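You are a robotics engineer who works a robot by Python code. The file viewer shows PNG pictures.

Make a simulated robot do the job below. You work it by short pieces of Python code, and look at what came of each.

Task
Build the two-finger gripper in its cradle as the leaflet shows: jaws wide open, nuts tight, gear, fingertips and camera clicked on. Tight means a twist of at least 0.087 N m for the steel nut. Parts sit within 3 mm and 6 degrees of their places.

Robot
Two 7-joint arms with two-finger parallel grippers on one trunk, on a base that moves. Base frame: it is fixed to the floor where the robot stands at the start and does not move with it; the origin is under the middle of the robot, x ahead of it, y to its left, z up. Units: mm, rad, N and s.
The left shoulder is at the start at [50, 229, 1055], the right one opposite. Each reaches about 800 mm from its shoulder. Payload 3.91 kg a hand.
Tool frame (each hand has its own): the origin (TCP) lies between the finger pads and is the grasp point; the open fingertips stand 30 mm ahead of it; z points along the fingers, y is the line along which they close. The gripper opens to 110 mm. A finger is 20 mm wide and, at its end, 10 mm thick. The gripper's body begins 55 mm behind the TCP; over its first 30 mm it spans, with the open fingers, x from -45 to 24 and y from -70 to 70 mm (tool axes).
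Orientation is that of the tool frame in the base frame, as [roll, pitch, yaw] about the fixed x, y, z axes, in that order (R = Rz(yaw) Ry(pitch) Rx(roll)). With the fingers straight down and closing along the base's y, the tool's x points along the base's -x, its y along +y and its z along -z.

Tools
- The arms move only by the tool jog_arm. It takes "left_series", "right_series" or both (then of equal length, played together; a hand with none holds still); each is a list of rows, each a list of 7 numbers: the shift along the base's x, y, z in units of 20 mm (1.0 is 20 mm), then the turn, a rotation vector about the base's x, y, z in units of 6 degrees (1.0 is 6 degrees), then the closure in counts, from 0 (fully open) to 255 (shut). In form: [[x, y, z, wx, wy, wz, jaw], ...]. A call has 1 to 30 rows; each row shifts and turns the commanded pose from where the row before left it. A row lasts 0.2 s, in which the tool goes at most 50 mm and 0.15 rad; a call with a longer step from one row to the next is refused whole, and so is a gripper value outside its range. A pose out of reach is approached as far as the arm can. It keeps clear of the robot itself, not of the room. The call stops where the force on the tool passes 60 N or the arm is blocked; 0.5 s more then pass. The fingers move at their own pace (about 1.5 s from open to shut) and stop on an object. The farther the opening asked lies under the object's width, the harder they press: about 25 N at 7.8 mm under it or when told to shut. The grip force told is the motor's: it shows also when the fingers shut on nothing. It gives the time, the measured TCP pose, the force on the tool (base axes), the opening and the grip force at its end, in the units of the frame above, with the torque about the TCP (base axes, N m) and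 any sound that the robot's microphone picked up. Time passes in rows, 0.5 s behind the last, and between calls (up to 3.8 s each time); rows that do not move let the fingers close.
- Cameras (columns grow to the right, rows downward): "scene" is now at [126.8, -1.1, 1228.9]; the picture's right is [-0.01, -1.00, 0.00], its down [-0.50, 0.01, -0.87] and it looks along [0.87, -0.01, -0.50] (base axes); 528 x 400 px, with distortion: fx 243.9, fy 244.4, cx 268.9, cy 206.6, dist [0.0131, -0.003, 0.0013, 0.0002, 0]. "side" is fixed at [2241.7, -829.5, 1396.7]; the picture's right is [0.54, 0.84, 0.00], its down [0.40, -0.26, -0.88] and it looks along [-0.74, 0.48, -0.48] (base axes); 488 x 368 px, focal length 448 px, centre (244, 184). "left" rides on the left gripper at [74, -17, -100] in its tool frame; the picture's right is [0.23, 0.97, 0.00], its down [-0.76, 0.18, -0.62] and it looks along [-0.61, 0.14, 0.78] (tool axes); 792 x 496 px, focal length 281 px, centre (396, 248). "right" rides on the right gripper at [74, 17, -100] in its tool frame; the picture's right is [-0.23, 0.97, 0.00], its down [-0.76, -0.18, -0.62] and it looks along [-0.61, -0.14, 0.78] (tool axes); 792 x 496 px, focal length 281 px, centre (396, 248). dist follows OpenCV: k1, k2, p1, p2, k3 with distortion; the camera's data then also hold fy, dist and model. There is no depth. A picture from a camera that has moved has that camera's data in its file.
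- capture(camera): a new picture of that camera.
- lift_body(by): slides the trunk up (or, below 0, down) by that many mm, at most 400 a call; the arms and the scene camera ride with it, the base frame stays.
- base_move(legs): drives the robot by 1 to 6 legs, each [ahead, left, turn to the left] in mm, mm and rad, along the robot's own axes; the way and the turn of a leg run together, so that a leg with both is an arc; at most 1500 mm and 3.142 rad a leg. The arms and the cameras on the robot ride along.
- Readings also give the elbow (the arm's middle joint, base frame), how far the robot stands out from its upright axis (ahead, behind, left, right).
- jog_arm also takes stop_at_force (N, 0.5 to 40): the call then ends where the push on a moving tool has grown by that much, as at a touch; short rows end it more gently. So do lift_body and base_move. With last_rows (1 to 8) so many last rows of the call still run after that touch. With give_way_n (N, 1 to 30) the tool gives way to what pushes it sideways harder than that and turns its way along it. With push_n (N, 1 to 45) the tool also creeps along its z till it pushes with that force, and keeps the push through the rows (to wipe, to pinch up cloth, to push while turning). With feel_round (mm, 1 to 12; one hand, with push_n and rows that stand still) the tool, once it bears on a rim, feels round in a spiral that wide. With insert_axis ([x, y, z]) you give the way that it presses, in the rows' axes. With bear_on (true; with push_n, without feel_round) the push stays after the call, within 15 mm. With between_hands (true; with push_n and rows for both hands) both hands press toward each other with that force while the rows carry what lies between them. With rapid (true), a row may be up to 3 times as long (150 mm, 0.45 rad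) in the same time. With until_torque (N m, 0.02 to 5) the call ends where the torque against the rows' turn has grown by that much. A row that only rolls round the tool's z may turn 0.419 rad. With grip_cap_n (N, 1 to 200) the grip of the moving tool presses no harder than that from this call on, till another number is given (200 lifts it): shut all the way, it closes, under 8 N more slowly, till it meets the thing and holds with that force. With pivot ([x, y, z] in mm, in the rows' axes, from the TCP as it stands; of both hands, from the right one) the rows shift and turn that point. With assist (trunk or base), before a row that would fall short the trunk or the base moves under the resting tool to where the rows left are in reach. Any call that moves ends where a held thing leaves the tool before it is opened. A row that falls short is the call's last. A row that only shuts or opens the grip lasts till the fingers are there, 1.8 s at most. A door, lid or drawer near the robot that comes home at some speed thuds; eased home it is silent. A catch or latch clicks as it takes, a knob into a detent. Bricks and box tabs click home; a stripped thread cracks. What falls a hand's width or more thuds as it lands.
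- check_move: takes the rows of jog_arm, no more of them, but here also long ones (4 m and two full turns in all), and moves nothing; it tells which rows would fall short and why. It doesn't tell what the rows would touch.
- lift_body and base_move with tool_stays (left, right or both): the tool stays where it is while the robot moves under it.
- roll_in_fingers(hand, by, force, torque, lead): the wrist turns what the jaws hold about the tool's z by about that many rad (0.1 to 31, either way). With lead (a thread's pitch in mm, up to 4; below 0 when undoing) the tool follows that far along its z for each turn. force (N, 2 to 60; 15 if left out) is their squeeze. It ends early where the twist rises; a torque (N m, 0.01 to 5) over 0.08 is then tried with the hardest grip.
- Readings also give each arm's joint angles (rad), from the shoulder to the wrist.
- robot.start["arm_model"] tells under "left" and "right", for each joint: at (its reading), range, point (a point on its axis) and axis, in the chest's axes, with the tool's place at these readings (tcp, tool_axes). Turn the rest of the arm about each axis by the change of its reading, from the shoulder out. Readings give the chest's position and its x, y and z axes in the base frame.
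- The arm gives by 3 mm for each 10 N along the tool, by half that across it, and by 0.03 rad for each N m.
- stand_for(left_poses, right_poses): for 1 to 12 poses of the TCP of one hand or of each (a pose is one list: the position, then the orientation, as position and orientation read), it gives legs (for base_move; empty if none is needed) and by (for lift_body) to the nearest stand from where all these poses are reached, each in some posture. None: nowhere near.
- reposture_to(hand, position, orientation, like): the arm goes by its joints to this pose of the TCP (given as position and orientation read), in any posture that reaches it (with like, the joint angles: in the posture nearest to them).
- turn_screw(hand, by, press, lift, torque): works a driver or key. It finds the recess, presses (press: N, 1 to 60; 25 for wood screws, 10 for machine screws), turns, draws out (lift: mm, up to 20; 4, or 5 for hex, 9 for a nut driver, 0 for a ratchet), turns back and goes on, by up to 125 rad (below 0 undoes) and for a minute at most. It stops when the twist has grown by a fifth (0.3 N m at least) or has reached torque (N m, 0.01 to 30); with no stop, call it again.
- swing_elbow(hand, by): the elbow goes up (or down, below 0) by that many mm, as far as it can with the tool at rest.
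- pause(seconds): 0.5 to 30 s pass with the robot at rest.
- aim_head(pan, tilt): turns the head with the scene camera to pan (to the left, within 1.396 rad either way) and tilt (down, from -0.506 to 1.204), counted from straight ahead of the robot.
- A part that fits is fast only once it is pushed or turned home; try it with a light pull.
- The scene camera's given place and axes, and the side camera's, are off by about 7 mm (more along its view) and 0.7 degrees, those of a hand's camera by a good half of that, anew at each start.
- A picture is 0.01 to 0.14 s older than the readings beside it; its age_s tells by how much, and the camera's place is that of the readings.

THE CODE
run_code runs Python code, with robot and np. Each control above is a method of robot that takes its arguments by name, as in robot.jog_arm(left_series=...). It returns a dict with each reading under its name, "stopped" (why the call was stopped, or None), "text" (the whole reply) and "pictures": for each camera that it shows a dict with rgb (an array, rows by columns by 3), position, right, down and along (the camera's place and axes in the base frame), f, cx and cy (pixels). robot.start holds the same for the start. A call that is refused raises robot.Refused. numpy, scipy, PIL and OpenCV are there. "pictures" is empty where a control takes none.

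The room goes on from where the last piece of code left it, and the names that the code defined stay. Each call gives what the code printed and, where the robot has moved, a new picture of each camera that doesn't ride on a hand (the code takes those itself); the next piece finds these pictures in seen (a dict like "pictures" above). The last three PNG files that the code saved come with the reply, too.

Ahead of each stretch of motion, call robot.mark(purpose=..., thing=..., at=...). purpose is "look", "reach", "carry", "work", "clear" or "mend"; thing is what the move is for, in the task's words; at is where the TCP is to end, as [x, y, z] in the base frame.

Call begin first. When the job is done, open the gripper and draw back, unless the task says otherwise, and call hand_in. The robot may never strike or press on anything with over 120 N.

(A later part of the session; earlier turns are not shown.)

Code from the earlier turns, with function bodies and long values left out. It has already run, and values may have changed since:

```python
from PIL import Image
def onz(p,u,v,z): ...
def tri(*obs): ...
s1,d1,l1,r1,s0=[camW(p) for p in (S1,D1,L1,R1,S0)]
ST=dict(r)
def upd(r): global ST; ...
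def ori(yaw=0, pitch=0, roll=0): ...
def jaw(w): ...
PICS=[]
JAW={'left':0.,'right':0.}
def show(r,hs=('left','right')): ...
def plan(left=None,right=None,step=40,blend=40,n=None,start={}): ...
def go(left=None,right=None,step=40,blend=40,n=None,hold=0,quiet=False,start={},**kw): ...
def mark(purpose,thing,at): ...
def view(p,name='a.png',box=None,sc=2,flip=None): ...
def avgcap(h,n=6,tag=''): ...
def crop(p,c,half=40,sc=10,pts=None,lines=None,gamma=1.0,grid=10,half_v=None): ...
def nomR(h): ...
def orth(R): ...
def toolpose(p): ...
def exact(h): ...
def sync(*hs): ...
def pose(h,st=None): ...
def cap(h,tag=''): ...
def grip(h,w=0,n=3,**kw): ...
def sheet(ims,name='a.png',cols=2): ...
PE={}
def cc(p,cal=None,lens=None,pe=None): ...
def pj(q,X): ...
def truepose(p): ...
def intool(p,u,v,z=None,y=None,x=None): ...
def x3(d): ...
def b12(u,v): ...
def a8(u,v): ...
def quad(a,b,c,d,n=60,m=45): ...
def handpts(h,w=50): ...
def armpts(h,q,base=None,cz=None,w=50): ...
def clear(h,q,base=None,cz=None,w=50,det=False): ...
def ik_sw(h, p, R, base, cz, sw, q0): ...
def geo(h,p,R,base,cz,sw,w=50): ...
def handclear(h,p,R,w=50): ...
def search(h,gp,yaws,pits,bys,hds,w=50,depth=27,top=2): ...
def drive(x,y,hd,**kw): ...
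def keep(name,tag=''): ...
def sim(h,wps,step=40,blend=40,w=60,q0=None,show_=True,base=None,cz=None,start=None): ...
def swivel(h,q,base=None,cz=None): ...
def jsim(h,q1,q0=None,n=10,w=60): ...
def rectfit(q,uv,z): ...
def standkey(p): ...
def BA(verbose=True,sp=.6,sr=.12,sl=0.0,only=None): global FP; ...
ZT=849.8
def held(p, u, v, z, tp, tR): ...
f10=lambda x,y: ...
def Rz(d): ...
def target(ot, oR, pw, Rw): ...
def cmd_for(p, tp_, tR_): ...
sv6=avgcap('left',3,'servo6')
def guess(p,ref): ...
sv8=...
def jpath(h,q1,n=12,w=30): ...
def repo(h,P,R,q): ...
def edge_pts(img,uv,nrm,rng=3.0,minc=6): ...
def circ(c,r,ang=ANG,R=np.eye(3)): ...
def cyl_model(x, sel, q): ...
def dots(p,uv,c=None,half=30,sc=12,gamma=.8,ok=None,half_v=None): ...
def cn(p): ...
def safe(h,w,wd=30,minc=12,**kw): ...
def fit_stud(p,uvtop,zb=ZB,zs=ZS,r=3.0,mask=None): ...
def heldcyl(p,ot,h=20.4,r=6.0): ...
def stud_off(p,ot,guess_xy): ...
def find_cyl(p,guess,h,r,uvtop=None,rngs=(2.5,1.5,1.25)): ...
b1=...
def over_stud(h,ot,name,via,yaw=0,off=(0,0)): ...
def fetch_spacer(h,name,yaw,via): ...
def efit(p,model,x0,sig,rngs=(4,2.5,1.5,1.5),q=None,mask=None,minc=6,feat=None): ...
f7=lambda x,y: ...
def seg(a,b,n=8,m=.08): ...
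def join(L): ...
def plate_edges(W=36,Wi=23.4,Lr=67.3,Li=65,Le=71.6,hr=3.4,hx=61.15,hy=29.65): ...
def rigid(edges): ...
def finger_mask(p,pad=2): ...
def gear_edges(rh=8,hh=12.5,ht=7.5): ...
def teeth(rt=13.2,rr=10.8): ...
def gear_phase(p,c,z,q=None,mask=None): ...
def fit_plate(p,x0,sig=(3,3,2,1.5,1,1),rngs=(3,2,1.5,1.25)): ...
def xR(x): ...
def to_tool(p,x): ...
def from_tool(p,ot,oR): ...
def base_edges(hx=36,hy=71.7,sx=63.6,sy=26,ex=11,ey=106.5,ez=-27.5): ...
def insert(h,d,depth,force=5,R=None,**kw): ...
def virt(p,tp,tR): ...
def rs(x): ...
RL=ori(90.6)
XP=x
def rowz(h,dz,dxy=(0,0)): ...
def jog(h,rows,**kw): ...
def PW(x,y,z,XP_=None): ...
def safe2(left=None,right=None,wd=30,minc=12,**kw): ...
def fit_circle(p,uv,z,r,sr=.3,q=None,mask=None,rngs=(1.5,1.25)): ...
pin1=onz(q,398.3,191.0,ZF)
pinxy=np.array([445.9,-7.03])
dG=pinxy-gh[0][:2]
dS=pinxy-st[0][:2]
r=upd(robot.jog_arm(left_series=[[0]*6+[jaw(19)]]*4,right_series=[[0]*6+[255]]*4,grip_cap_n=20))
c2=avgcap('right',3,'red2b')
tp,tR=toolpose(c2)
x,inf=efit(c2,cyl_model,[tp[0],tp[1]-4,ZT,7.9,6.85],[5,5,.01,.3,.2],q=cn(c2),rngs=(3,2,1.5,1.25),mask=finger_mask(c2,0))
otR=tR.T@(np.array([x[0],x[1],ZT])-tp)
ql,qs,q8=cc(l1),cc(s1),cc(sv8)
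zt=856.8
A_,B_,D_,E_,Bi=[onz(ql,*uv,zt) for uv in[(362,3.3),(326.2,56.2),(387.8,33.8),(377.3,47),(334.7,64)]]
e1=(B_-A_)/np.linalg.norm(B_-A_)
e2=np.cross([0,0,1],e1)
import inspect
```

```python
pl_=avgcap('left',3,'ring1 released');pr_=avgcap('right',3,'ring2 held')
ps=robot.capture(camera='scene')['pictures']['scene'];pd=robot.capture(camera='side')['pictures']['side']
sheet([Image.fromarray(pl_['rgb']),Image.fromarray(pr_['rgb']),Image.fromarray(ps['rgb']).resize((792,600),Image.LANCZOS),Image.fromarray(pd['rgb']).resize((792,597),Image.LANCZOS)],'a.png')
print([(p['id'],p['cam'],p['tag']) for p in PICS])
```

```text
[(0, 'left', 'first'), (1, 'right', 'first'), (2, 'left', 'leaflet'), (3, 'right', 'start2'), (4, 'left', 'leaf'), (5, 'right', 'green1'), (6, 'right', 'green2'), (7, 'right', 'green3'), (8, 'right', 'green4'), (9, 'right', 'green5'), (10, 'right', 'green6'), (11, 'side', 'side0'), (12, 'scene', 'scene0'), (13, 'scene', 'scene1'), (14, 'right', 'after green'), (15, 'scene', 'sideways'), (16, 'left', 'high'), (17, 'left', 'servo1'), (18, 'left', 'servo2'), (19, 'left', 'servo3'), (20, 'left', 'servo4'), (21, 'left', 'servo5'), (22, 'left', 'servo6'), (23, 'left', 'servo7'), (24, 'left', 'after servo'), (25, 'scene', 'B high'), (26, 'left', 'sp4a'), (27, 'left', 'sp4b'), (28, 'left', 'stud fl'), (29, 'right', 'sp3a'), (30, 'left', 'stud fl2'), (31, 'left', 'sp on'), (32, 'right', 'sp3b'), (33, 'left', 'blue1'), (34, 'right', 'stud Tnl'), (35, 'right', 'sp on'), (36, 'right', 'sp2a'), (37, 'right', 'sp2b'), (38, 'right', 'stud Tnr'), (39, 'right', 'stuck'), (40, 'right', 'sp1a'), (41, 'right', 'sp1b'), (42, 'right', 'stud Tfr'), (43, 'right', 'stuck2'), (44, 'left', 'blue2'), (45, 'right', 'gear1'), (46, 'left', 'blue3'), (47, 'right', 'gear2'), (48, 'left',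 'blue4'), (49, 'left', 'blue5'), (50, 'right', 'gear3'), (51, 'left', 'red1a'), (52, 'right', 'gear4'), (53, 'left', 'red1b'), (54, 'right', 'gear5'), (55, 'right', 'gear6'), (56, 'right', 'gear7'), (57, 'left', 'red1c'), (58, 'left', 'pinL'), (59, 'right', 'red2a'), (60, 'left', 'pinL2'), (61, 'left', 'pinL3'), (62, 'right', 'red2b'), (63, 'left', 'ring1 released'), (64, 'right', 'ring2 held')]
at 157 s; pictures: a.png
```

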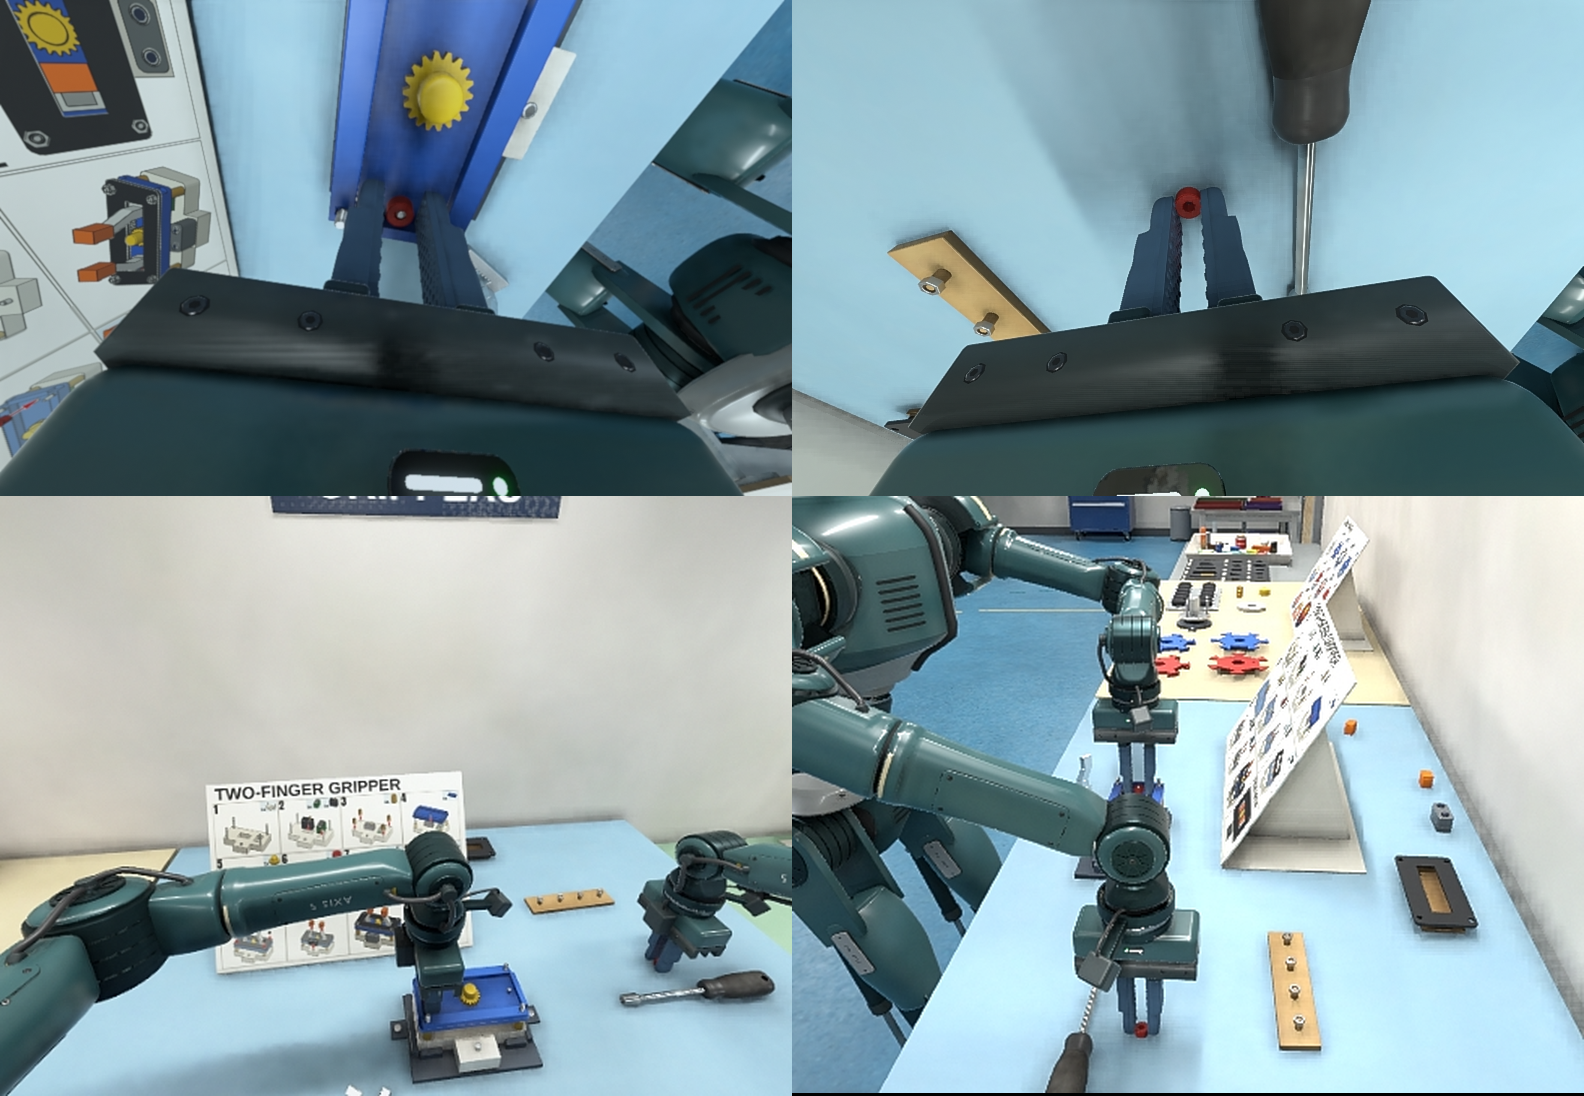

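```python
view(PICS[4],'a.png',sc=2.3); view(PICS[2],'b.png',sc=2.3)
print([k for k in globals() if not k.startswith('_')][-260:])
```

```text
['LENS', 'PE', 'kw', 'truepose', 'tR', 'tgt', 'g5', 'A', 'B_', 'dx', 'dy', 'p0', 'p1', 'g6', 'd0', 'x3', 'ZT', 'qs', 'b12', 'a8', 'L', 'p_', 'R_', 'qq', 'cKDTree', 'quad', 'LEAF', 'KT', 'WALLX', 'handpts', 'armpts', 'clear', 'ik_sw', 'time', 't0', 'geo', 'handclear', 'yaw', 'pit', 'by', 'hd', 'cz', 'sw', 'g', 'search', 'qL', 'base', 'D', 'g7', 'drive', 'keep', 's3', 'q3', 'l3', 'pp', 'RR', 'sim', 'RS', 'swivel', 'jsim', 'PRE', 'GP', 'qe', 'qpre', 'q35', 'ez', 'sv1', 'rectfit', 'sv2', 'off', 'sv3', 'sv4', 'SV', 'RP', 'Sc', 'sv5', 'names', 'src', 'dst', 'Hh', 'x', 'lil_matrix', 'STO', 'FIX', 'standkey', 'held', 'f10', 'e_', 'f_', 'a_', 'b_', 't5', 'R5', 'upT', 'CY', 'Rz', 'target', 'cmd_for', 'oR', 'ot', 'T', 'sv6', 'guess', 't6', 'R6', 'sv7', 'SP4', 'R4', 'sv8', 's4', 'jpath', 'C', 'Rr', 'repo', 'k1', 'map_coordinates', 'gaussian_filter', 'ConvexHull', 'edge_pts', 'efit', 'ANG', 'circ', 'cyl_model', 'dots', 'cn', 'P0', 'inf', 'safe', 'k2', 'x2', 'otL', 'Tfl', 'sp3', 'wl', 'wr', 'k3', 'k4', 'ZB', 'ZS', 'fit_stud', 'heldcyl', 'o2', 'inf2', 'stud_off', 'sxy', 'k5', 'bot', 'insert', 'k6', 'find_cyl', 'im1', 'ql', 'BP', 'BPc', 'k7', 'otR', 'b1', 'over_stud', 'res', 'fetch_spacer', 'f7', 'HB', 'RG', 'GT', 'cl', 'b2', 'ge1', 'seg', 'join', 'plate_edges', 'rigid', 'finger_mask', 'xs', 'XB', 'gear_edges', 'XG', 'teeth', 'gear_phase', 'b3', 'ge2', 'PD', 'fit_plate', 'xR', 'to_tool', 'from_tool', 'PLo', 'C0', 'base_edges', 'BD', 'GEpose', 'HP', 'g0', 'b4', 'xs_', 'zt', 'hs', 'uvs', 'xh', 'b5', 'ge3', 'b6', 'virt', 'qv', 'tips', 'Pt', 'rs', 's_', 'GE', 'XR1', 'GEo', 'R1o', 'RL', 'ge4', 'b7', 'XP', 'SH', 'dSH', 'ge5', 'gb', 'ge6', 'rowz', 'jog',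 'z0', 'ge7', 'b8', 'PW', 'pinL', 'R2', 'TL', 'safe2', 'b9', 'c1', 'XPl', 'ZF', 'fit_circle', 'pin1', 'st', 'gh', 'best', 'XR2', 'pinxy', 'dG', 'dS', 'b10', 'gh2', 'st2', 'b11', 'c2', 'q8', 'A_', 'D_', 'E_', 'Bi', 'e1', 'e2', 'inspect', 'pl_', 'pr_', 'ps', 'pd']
at 157 s; pictures: a.png, b.png
```

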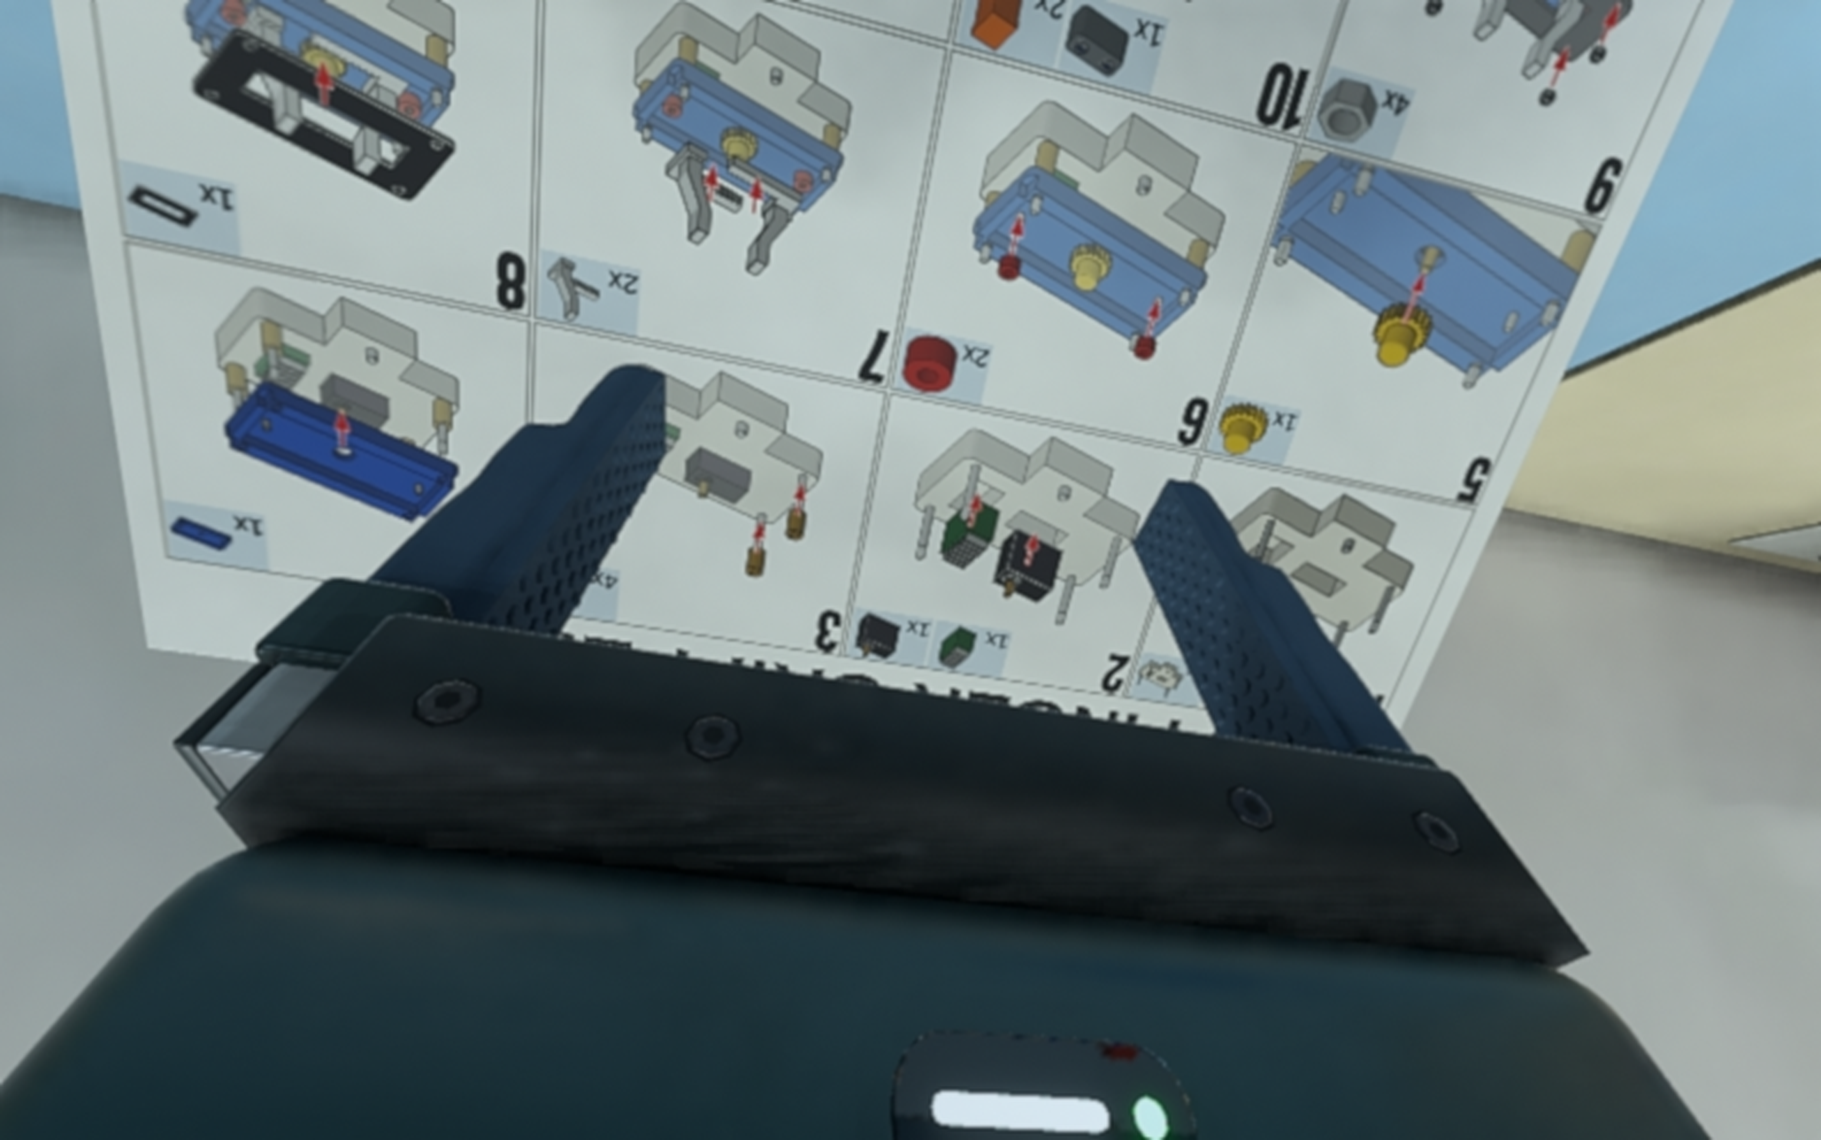

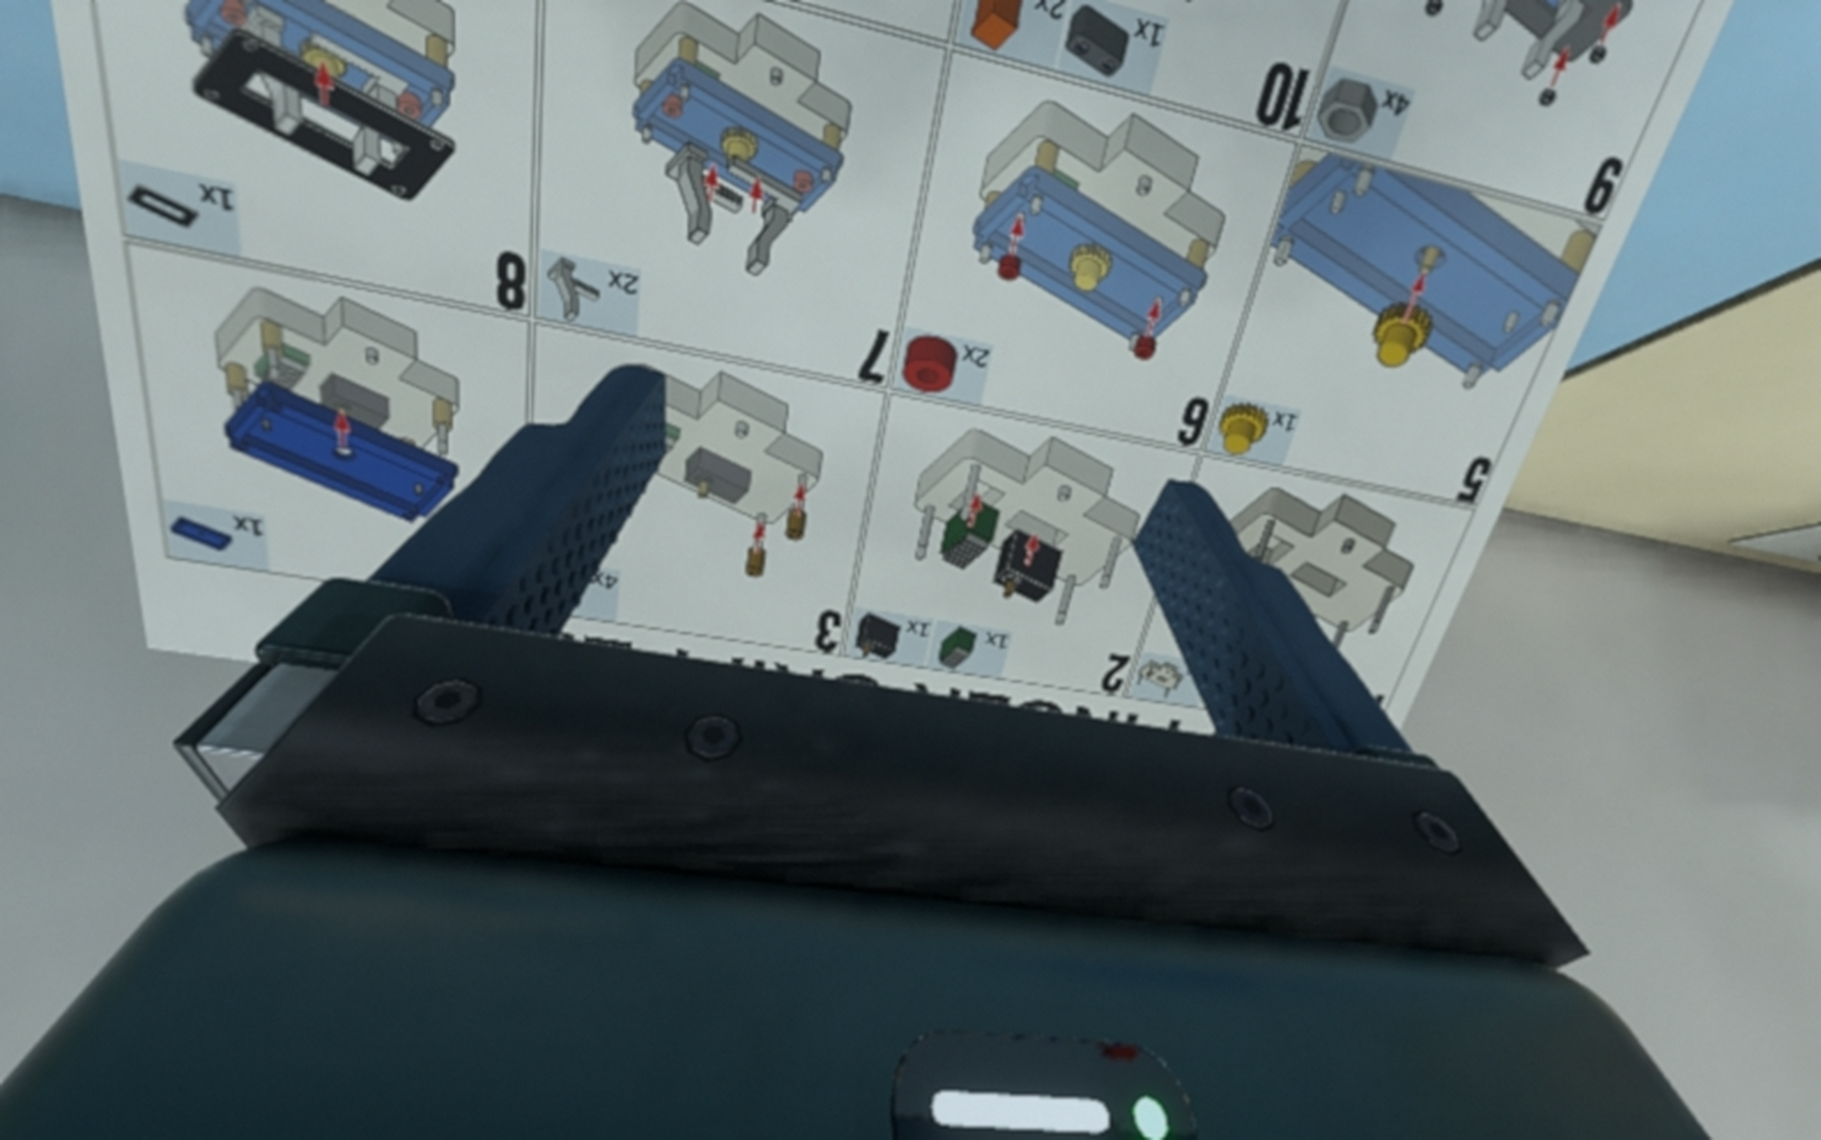

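```python
sheet([Image.fromarray(PICS[i]['rgb']) for i in (22,24,26,28,33,51)],'a.png')
sheet([Image.fromarray(PICS[i]['rgb']) for i in (53,57,58,44,46,48)],'b.png')
```

```text
at 157 s; pictures: a.png, b.png
```

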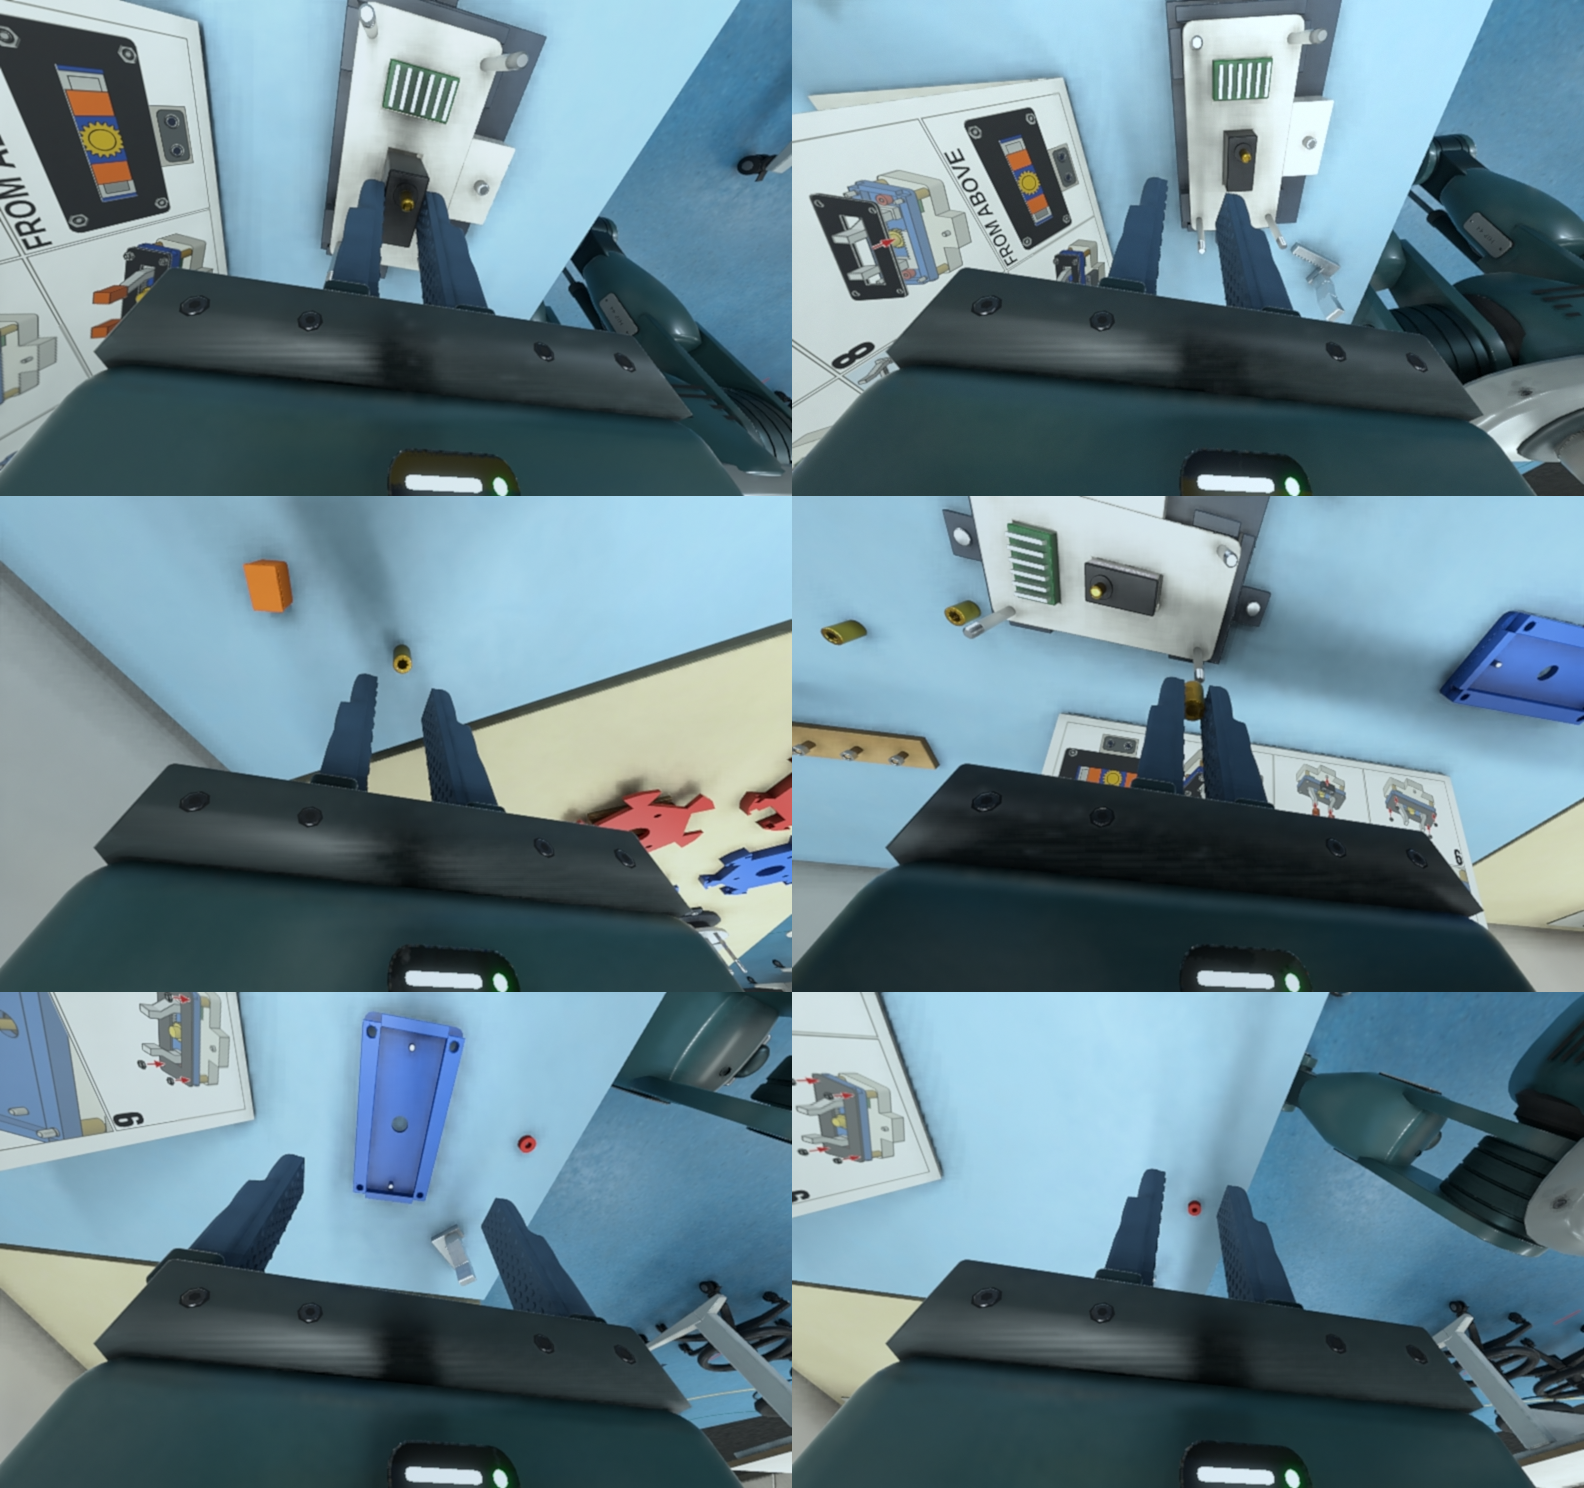

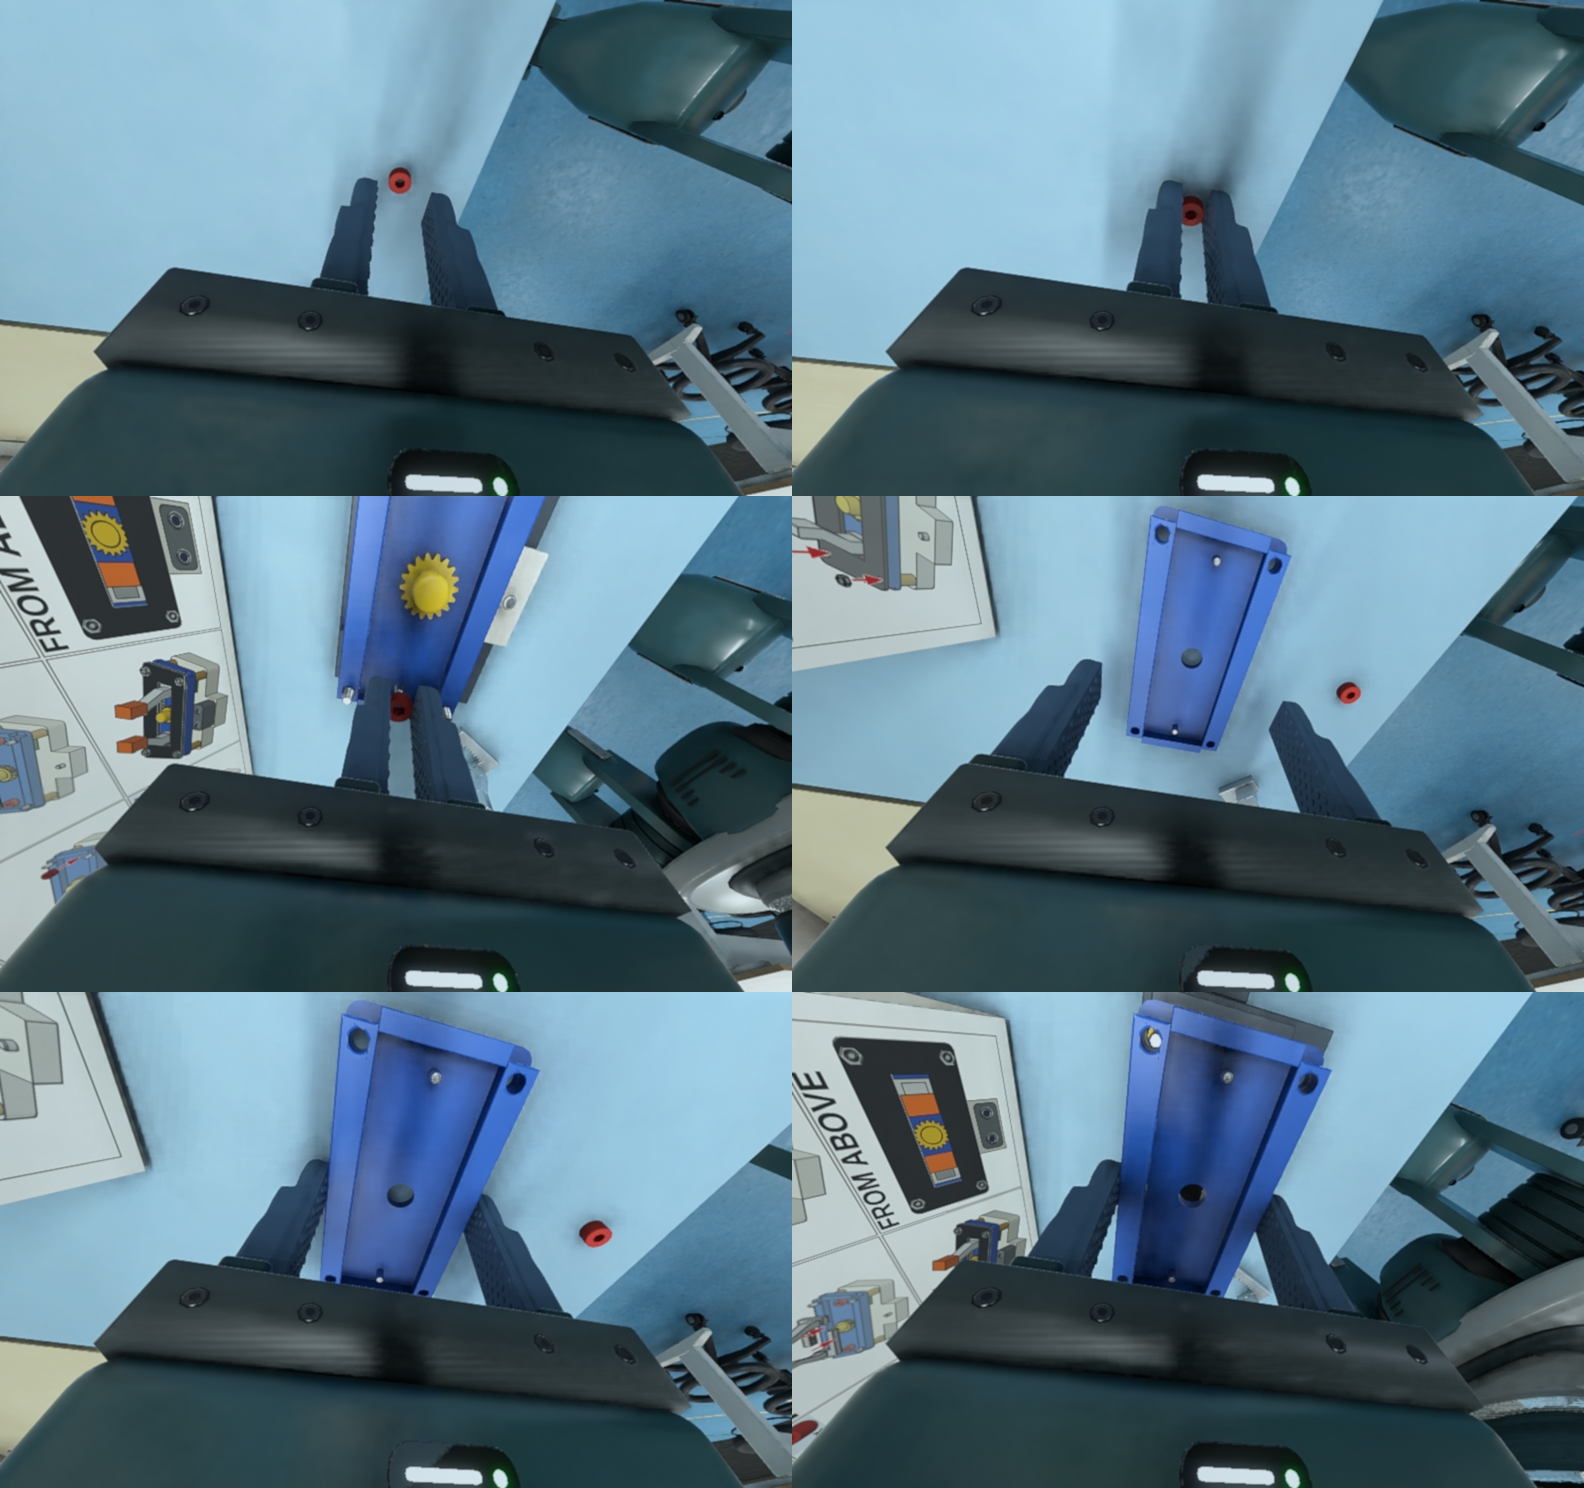

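```python
pinR=PW(0,-56.3,915.5);print(pinR)
TR=pinR+[0,0,17]-RL@otR;print(TR)
J2=np.array([349.6,85.5,914.5]);RJ2=ori(149)
pL,_=pose('left');pR,_=pose('right')
wl=[(pL+[0,0,55],RL,19.3),((J2[0]+20,J2[1]-20,995),ori(140),36),((J2[0],J2[1],972),RJ2,40)]
wr=[(pR+[0,0,45],RL,0),((470,-215,992),RL,0),((TR[0],TR[1]-8,990),RL,0),(TR,RL,0)]
print(JAW)
print(safe2(left=wl,right=wr,step=35,blend=30))
```

```text
[ 447.07 -121.98  915.5 ]
[ 446.89 -118.47  967.23]
{'left': 210.95454545454547, 'right': 255.0}
left min clearance 112 at 0 q [ 1.22  0.45 -1.38  2.15 -1.82  1.76  1.2 ]
right min clearance 123 at 13 q [ 1.73  0.65 -1.92  1.85 -1.51  1.29  2.63]
14 rows: every row is in reach
True
at 157 s; pictures: scene, side
```

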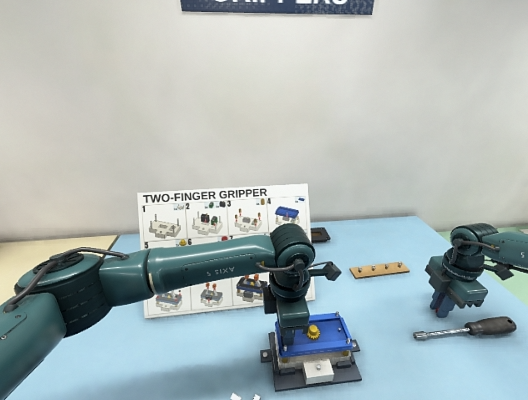

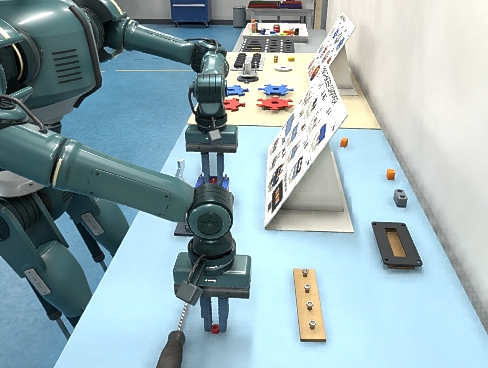

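```python
def hh(left,right,step=40,blend=40,w=40):
    pl,n=plan(left,right,step,blend);D=[]
    for k in range(n):
        P={}
        for h in('left','right'):
            p,R=pl[h][1][k] if h in pl else pose(h);H=handpts(h,w);P[h]=np.c_[H[:,:3]@R.T+p,H[:,3]]
        d=np.linalg.norm(P['left'][:,None,:3]-P['right'][None,:,:3],axis=2)-P['left'][:,None,3]-P['right'][None,:,3];D.append(d.min())
    return np.round(D)
d=hh(wl,wr,35,30);print(d)
if d.min()>25:
    mark('carry','red ring',TR)
    r=go(left=wl,right=wr,step=35,blend=30)
    j1=avgcap('left',4,'jaw2a');r1=avgcap('right',4,'pinR')
    sheet([Image.fromarray(j1['rgb']),Image.fromarray(r1['rgb']),crop(j1,(400,170),66,6),crop(r1,(396,190),66,6)],'a.png')
```

```text
[238. 237. 231. 213. 195. 178. 163. 147. 133. 118.  93.  78.  78.  79.]
left pos [349.1  83.6 973.2] ypr [149.12   0.06   0.03] F [-0.4 -0.1 -0.1] T [0.   0.01 0.01] w 39.3 gf 0.0 elb [ 387.  379. 1126.] q [1.295, 0.461, -1.44, 2.14, -1.775, 1.705, 1.211]
right pos [ 445.7 -116.3  967.3] ypr [90.56  0.11  0.32] F [-0.7 -0.6 -0.4] T [-0.04  0.01  0.  ] w 12.5 gf 18.4 elb [ 290. -362. 1238.] q [1.73, 0.634, -1.915, 1.838, -1.508, 1.299, 2.632]
t 159.9 stopped None base [26.5  67.11 -0.1 ] chest z 1201.4 {"left joints allow a turn about the tool's z of": [4.189, -1.745], "right joints allow a turn about the tool's z of": [0.349, -5.585]}
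at 160 s; pictures: scene, side, a.png
```

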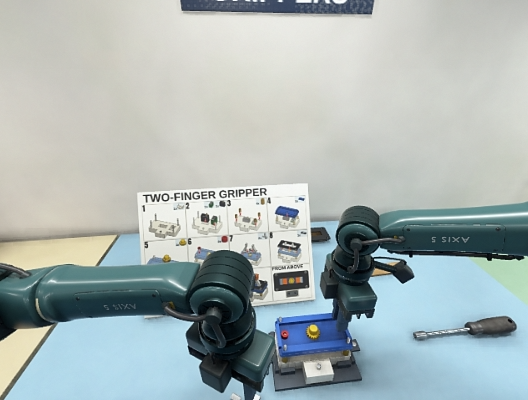

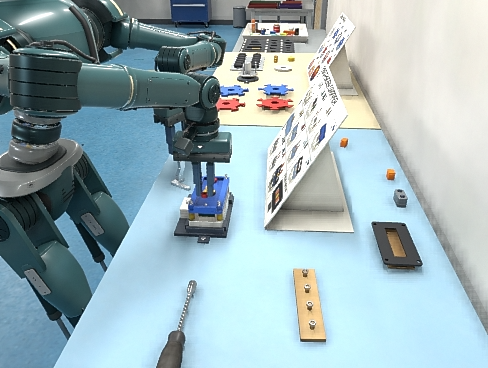

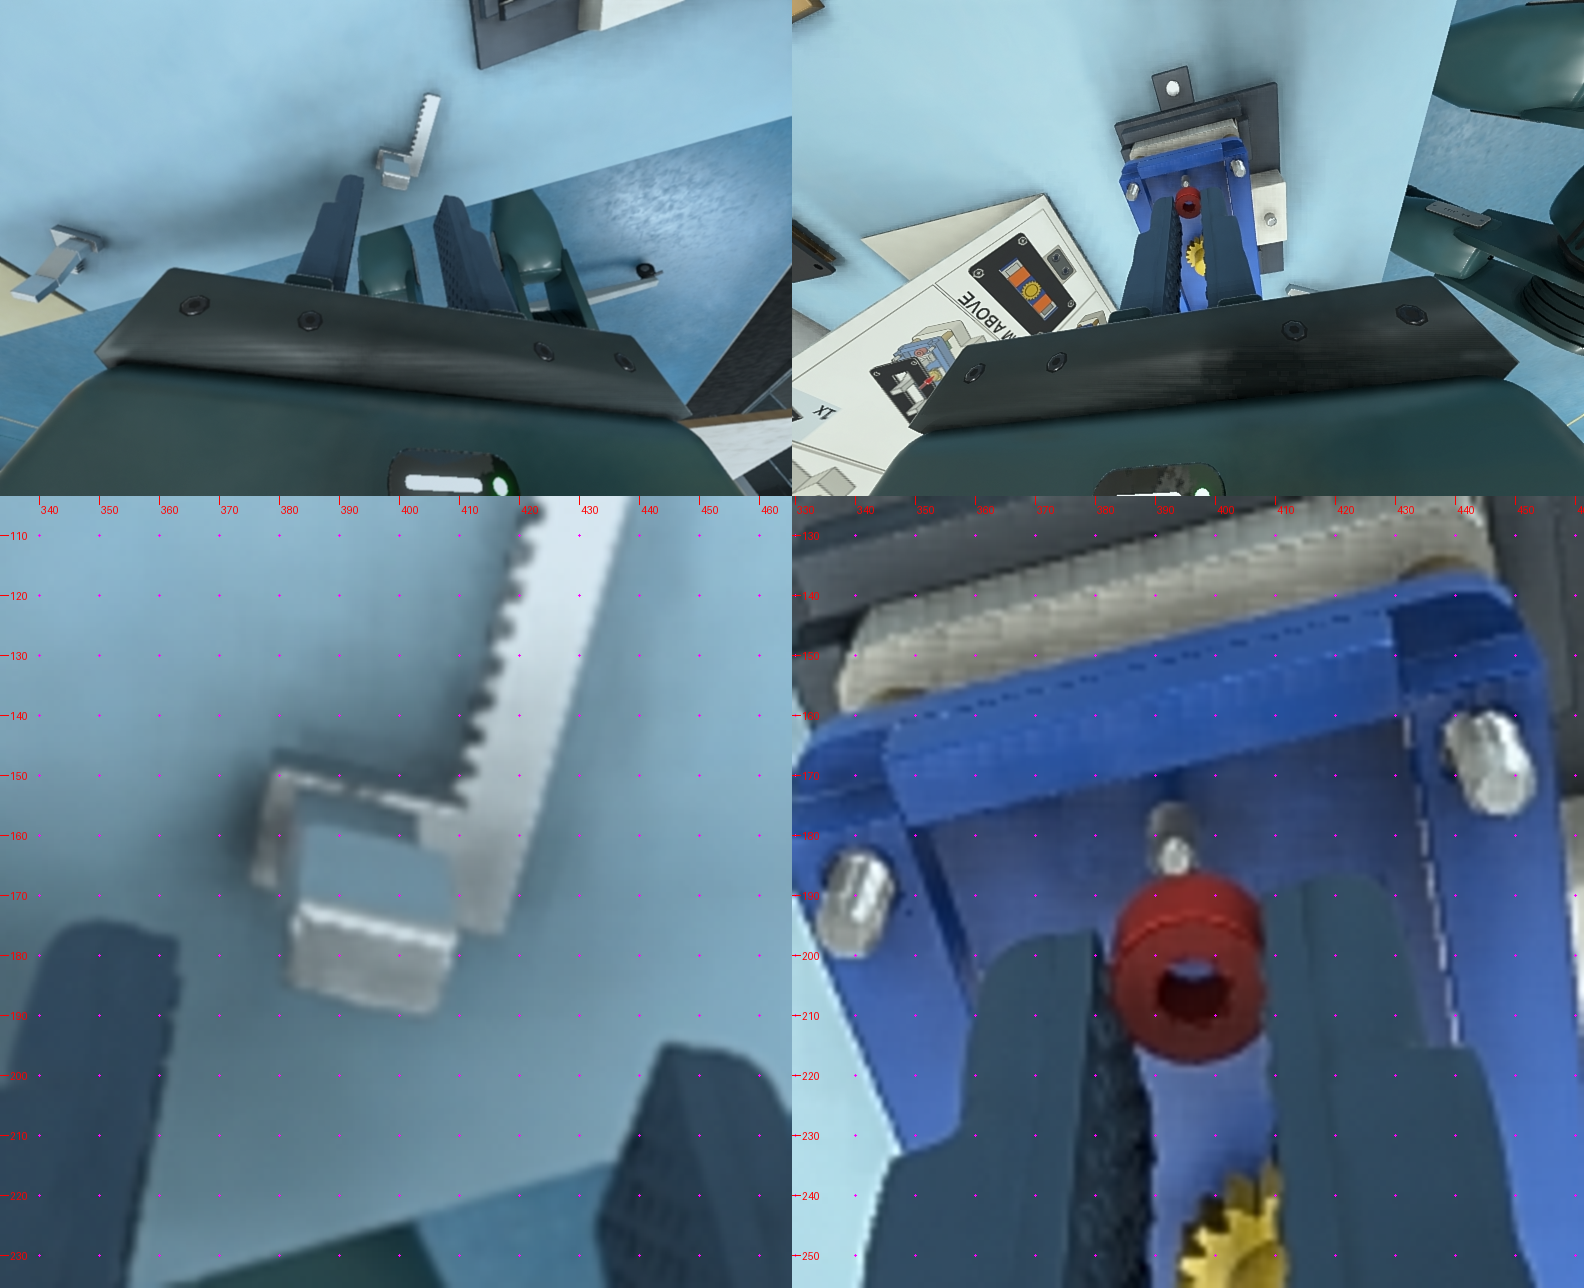

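```python
q=cn(r1);tp,tR=toolpose(r1)
xp,inf=fit_plate(r1,XP);print(xp.round(2),inf['n'],inf['mad'],'pin from plate',PW(0,-56.3,xp[2]-1,xp))
print('pin top',onz(q,393.3,183.3,915.5))
bot=tp+tR@otR;print('ring bottom',bot)
A0,_=circ(bot,6.9);A1,_=circ(bot+[0,0,8],6.9);A2,_=circ(bot+[0,0,8],2.85)
Pp=onz(q,393.3,183.3,915.5);B0,_=circ([Pp[0],Pp[1],907.7],2.45);B1,_=circ([Pp[0],Pp[1],914.7],2.45)
uv=pj(q,np.vstack([A0,A1,A2,B0,B1]))
sheet([dots(r1,uv[::2],c=(394,195),half=28,sc=15),dots(r1,inf['uv'],c=(396,190),half=70,sc=6,ok=inf['ok'])])
print(pin1,pinxy,dG,dS)
```

```text
[448.29 -65.2  915.56  90.7    0.03   0.14] 61 0.21 pin from plate [ 448.97 -121.5   914.56]
pin top [ 448.55 -122.21  915.5 ]
ring bottom [ 447.19 -120.46  930.91]
[446.04  -6.98 907.7 ] [445.9   -7.03] [ 0.24 57.61] [-29.06  -5.13]
at 160 s; pictures: a.png
```

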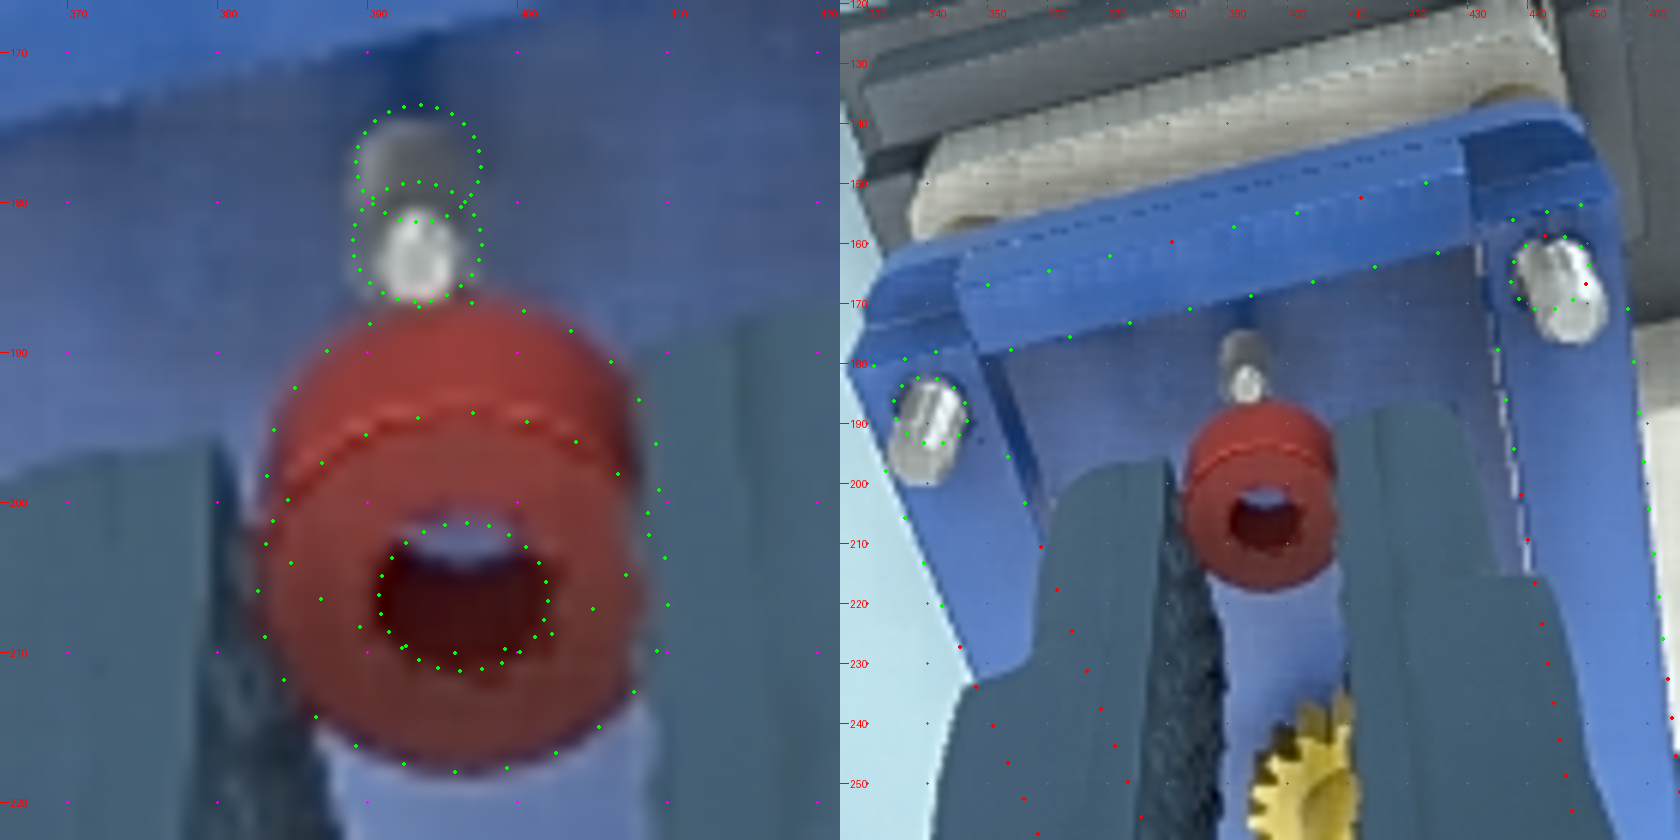

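```python
sheet([crop(j1,(408,140),42,14,half_v=56,gamma=1.2),crop(j1,(60,262),55,6,half_v=50)],'a.png')
```

```text
at 160 s; pictures: a.png
```

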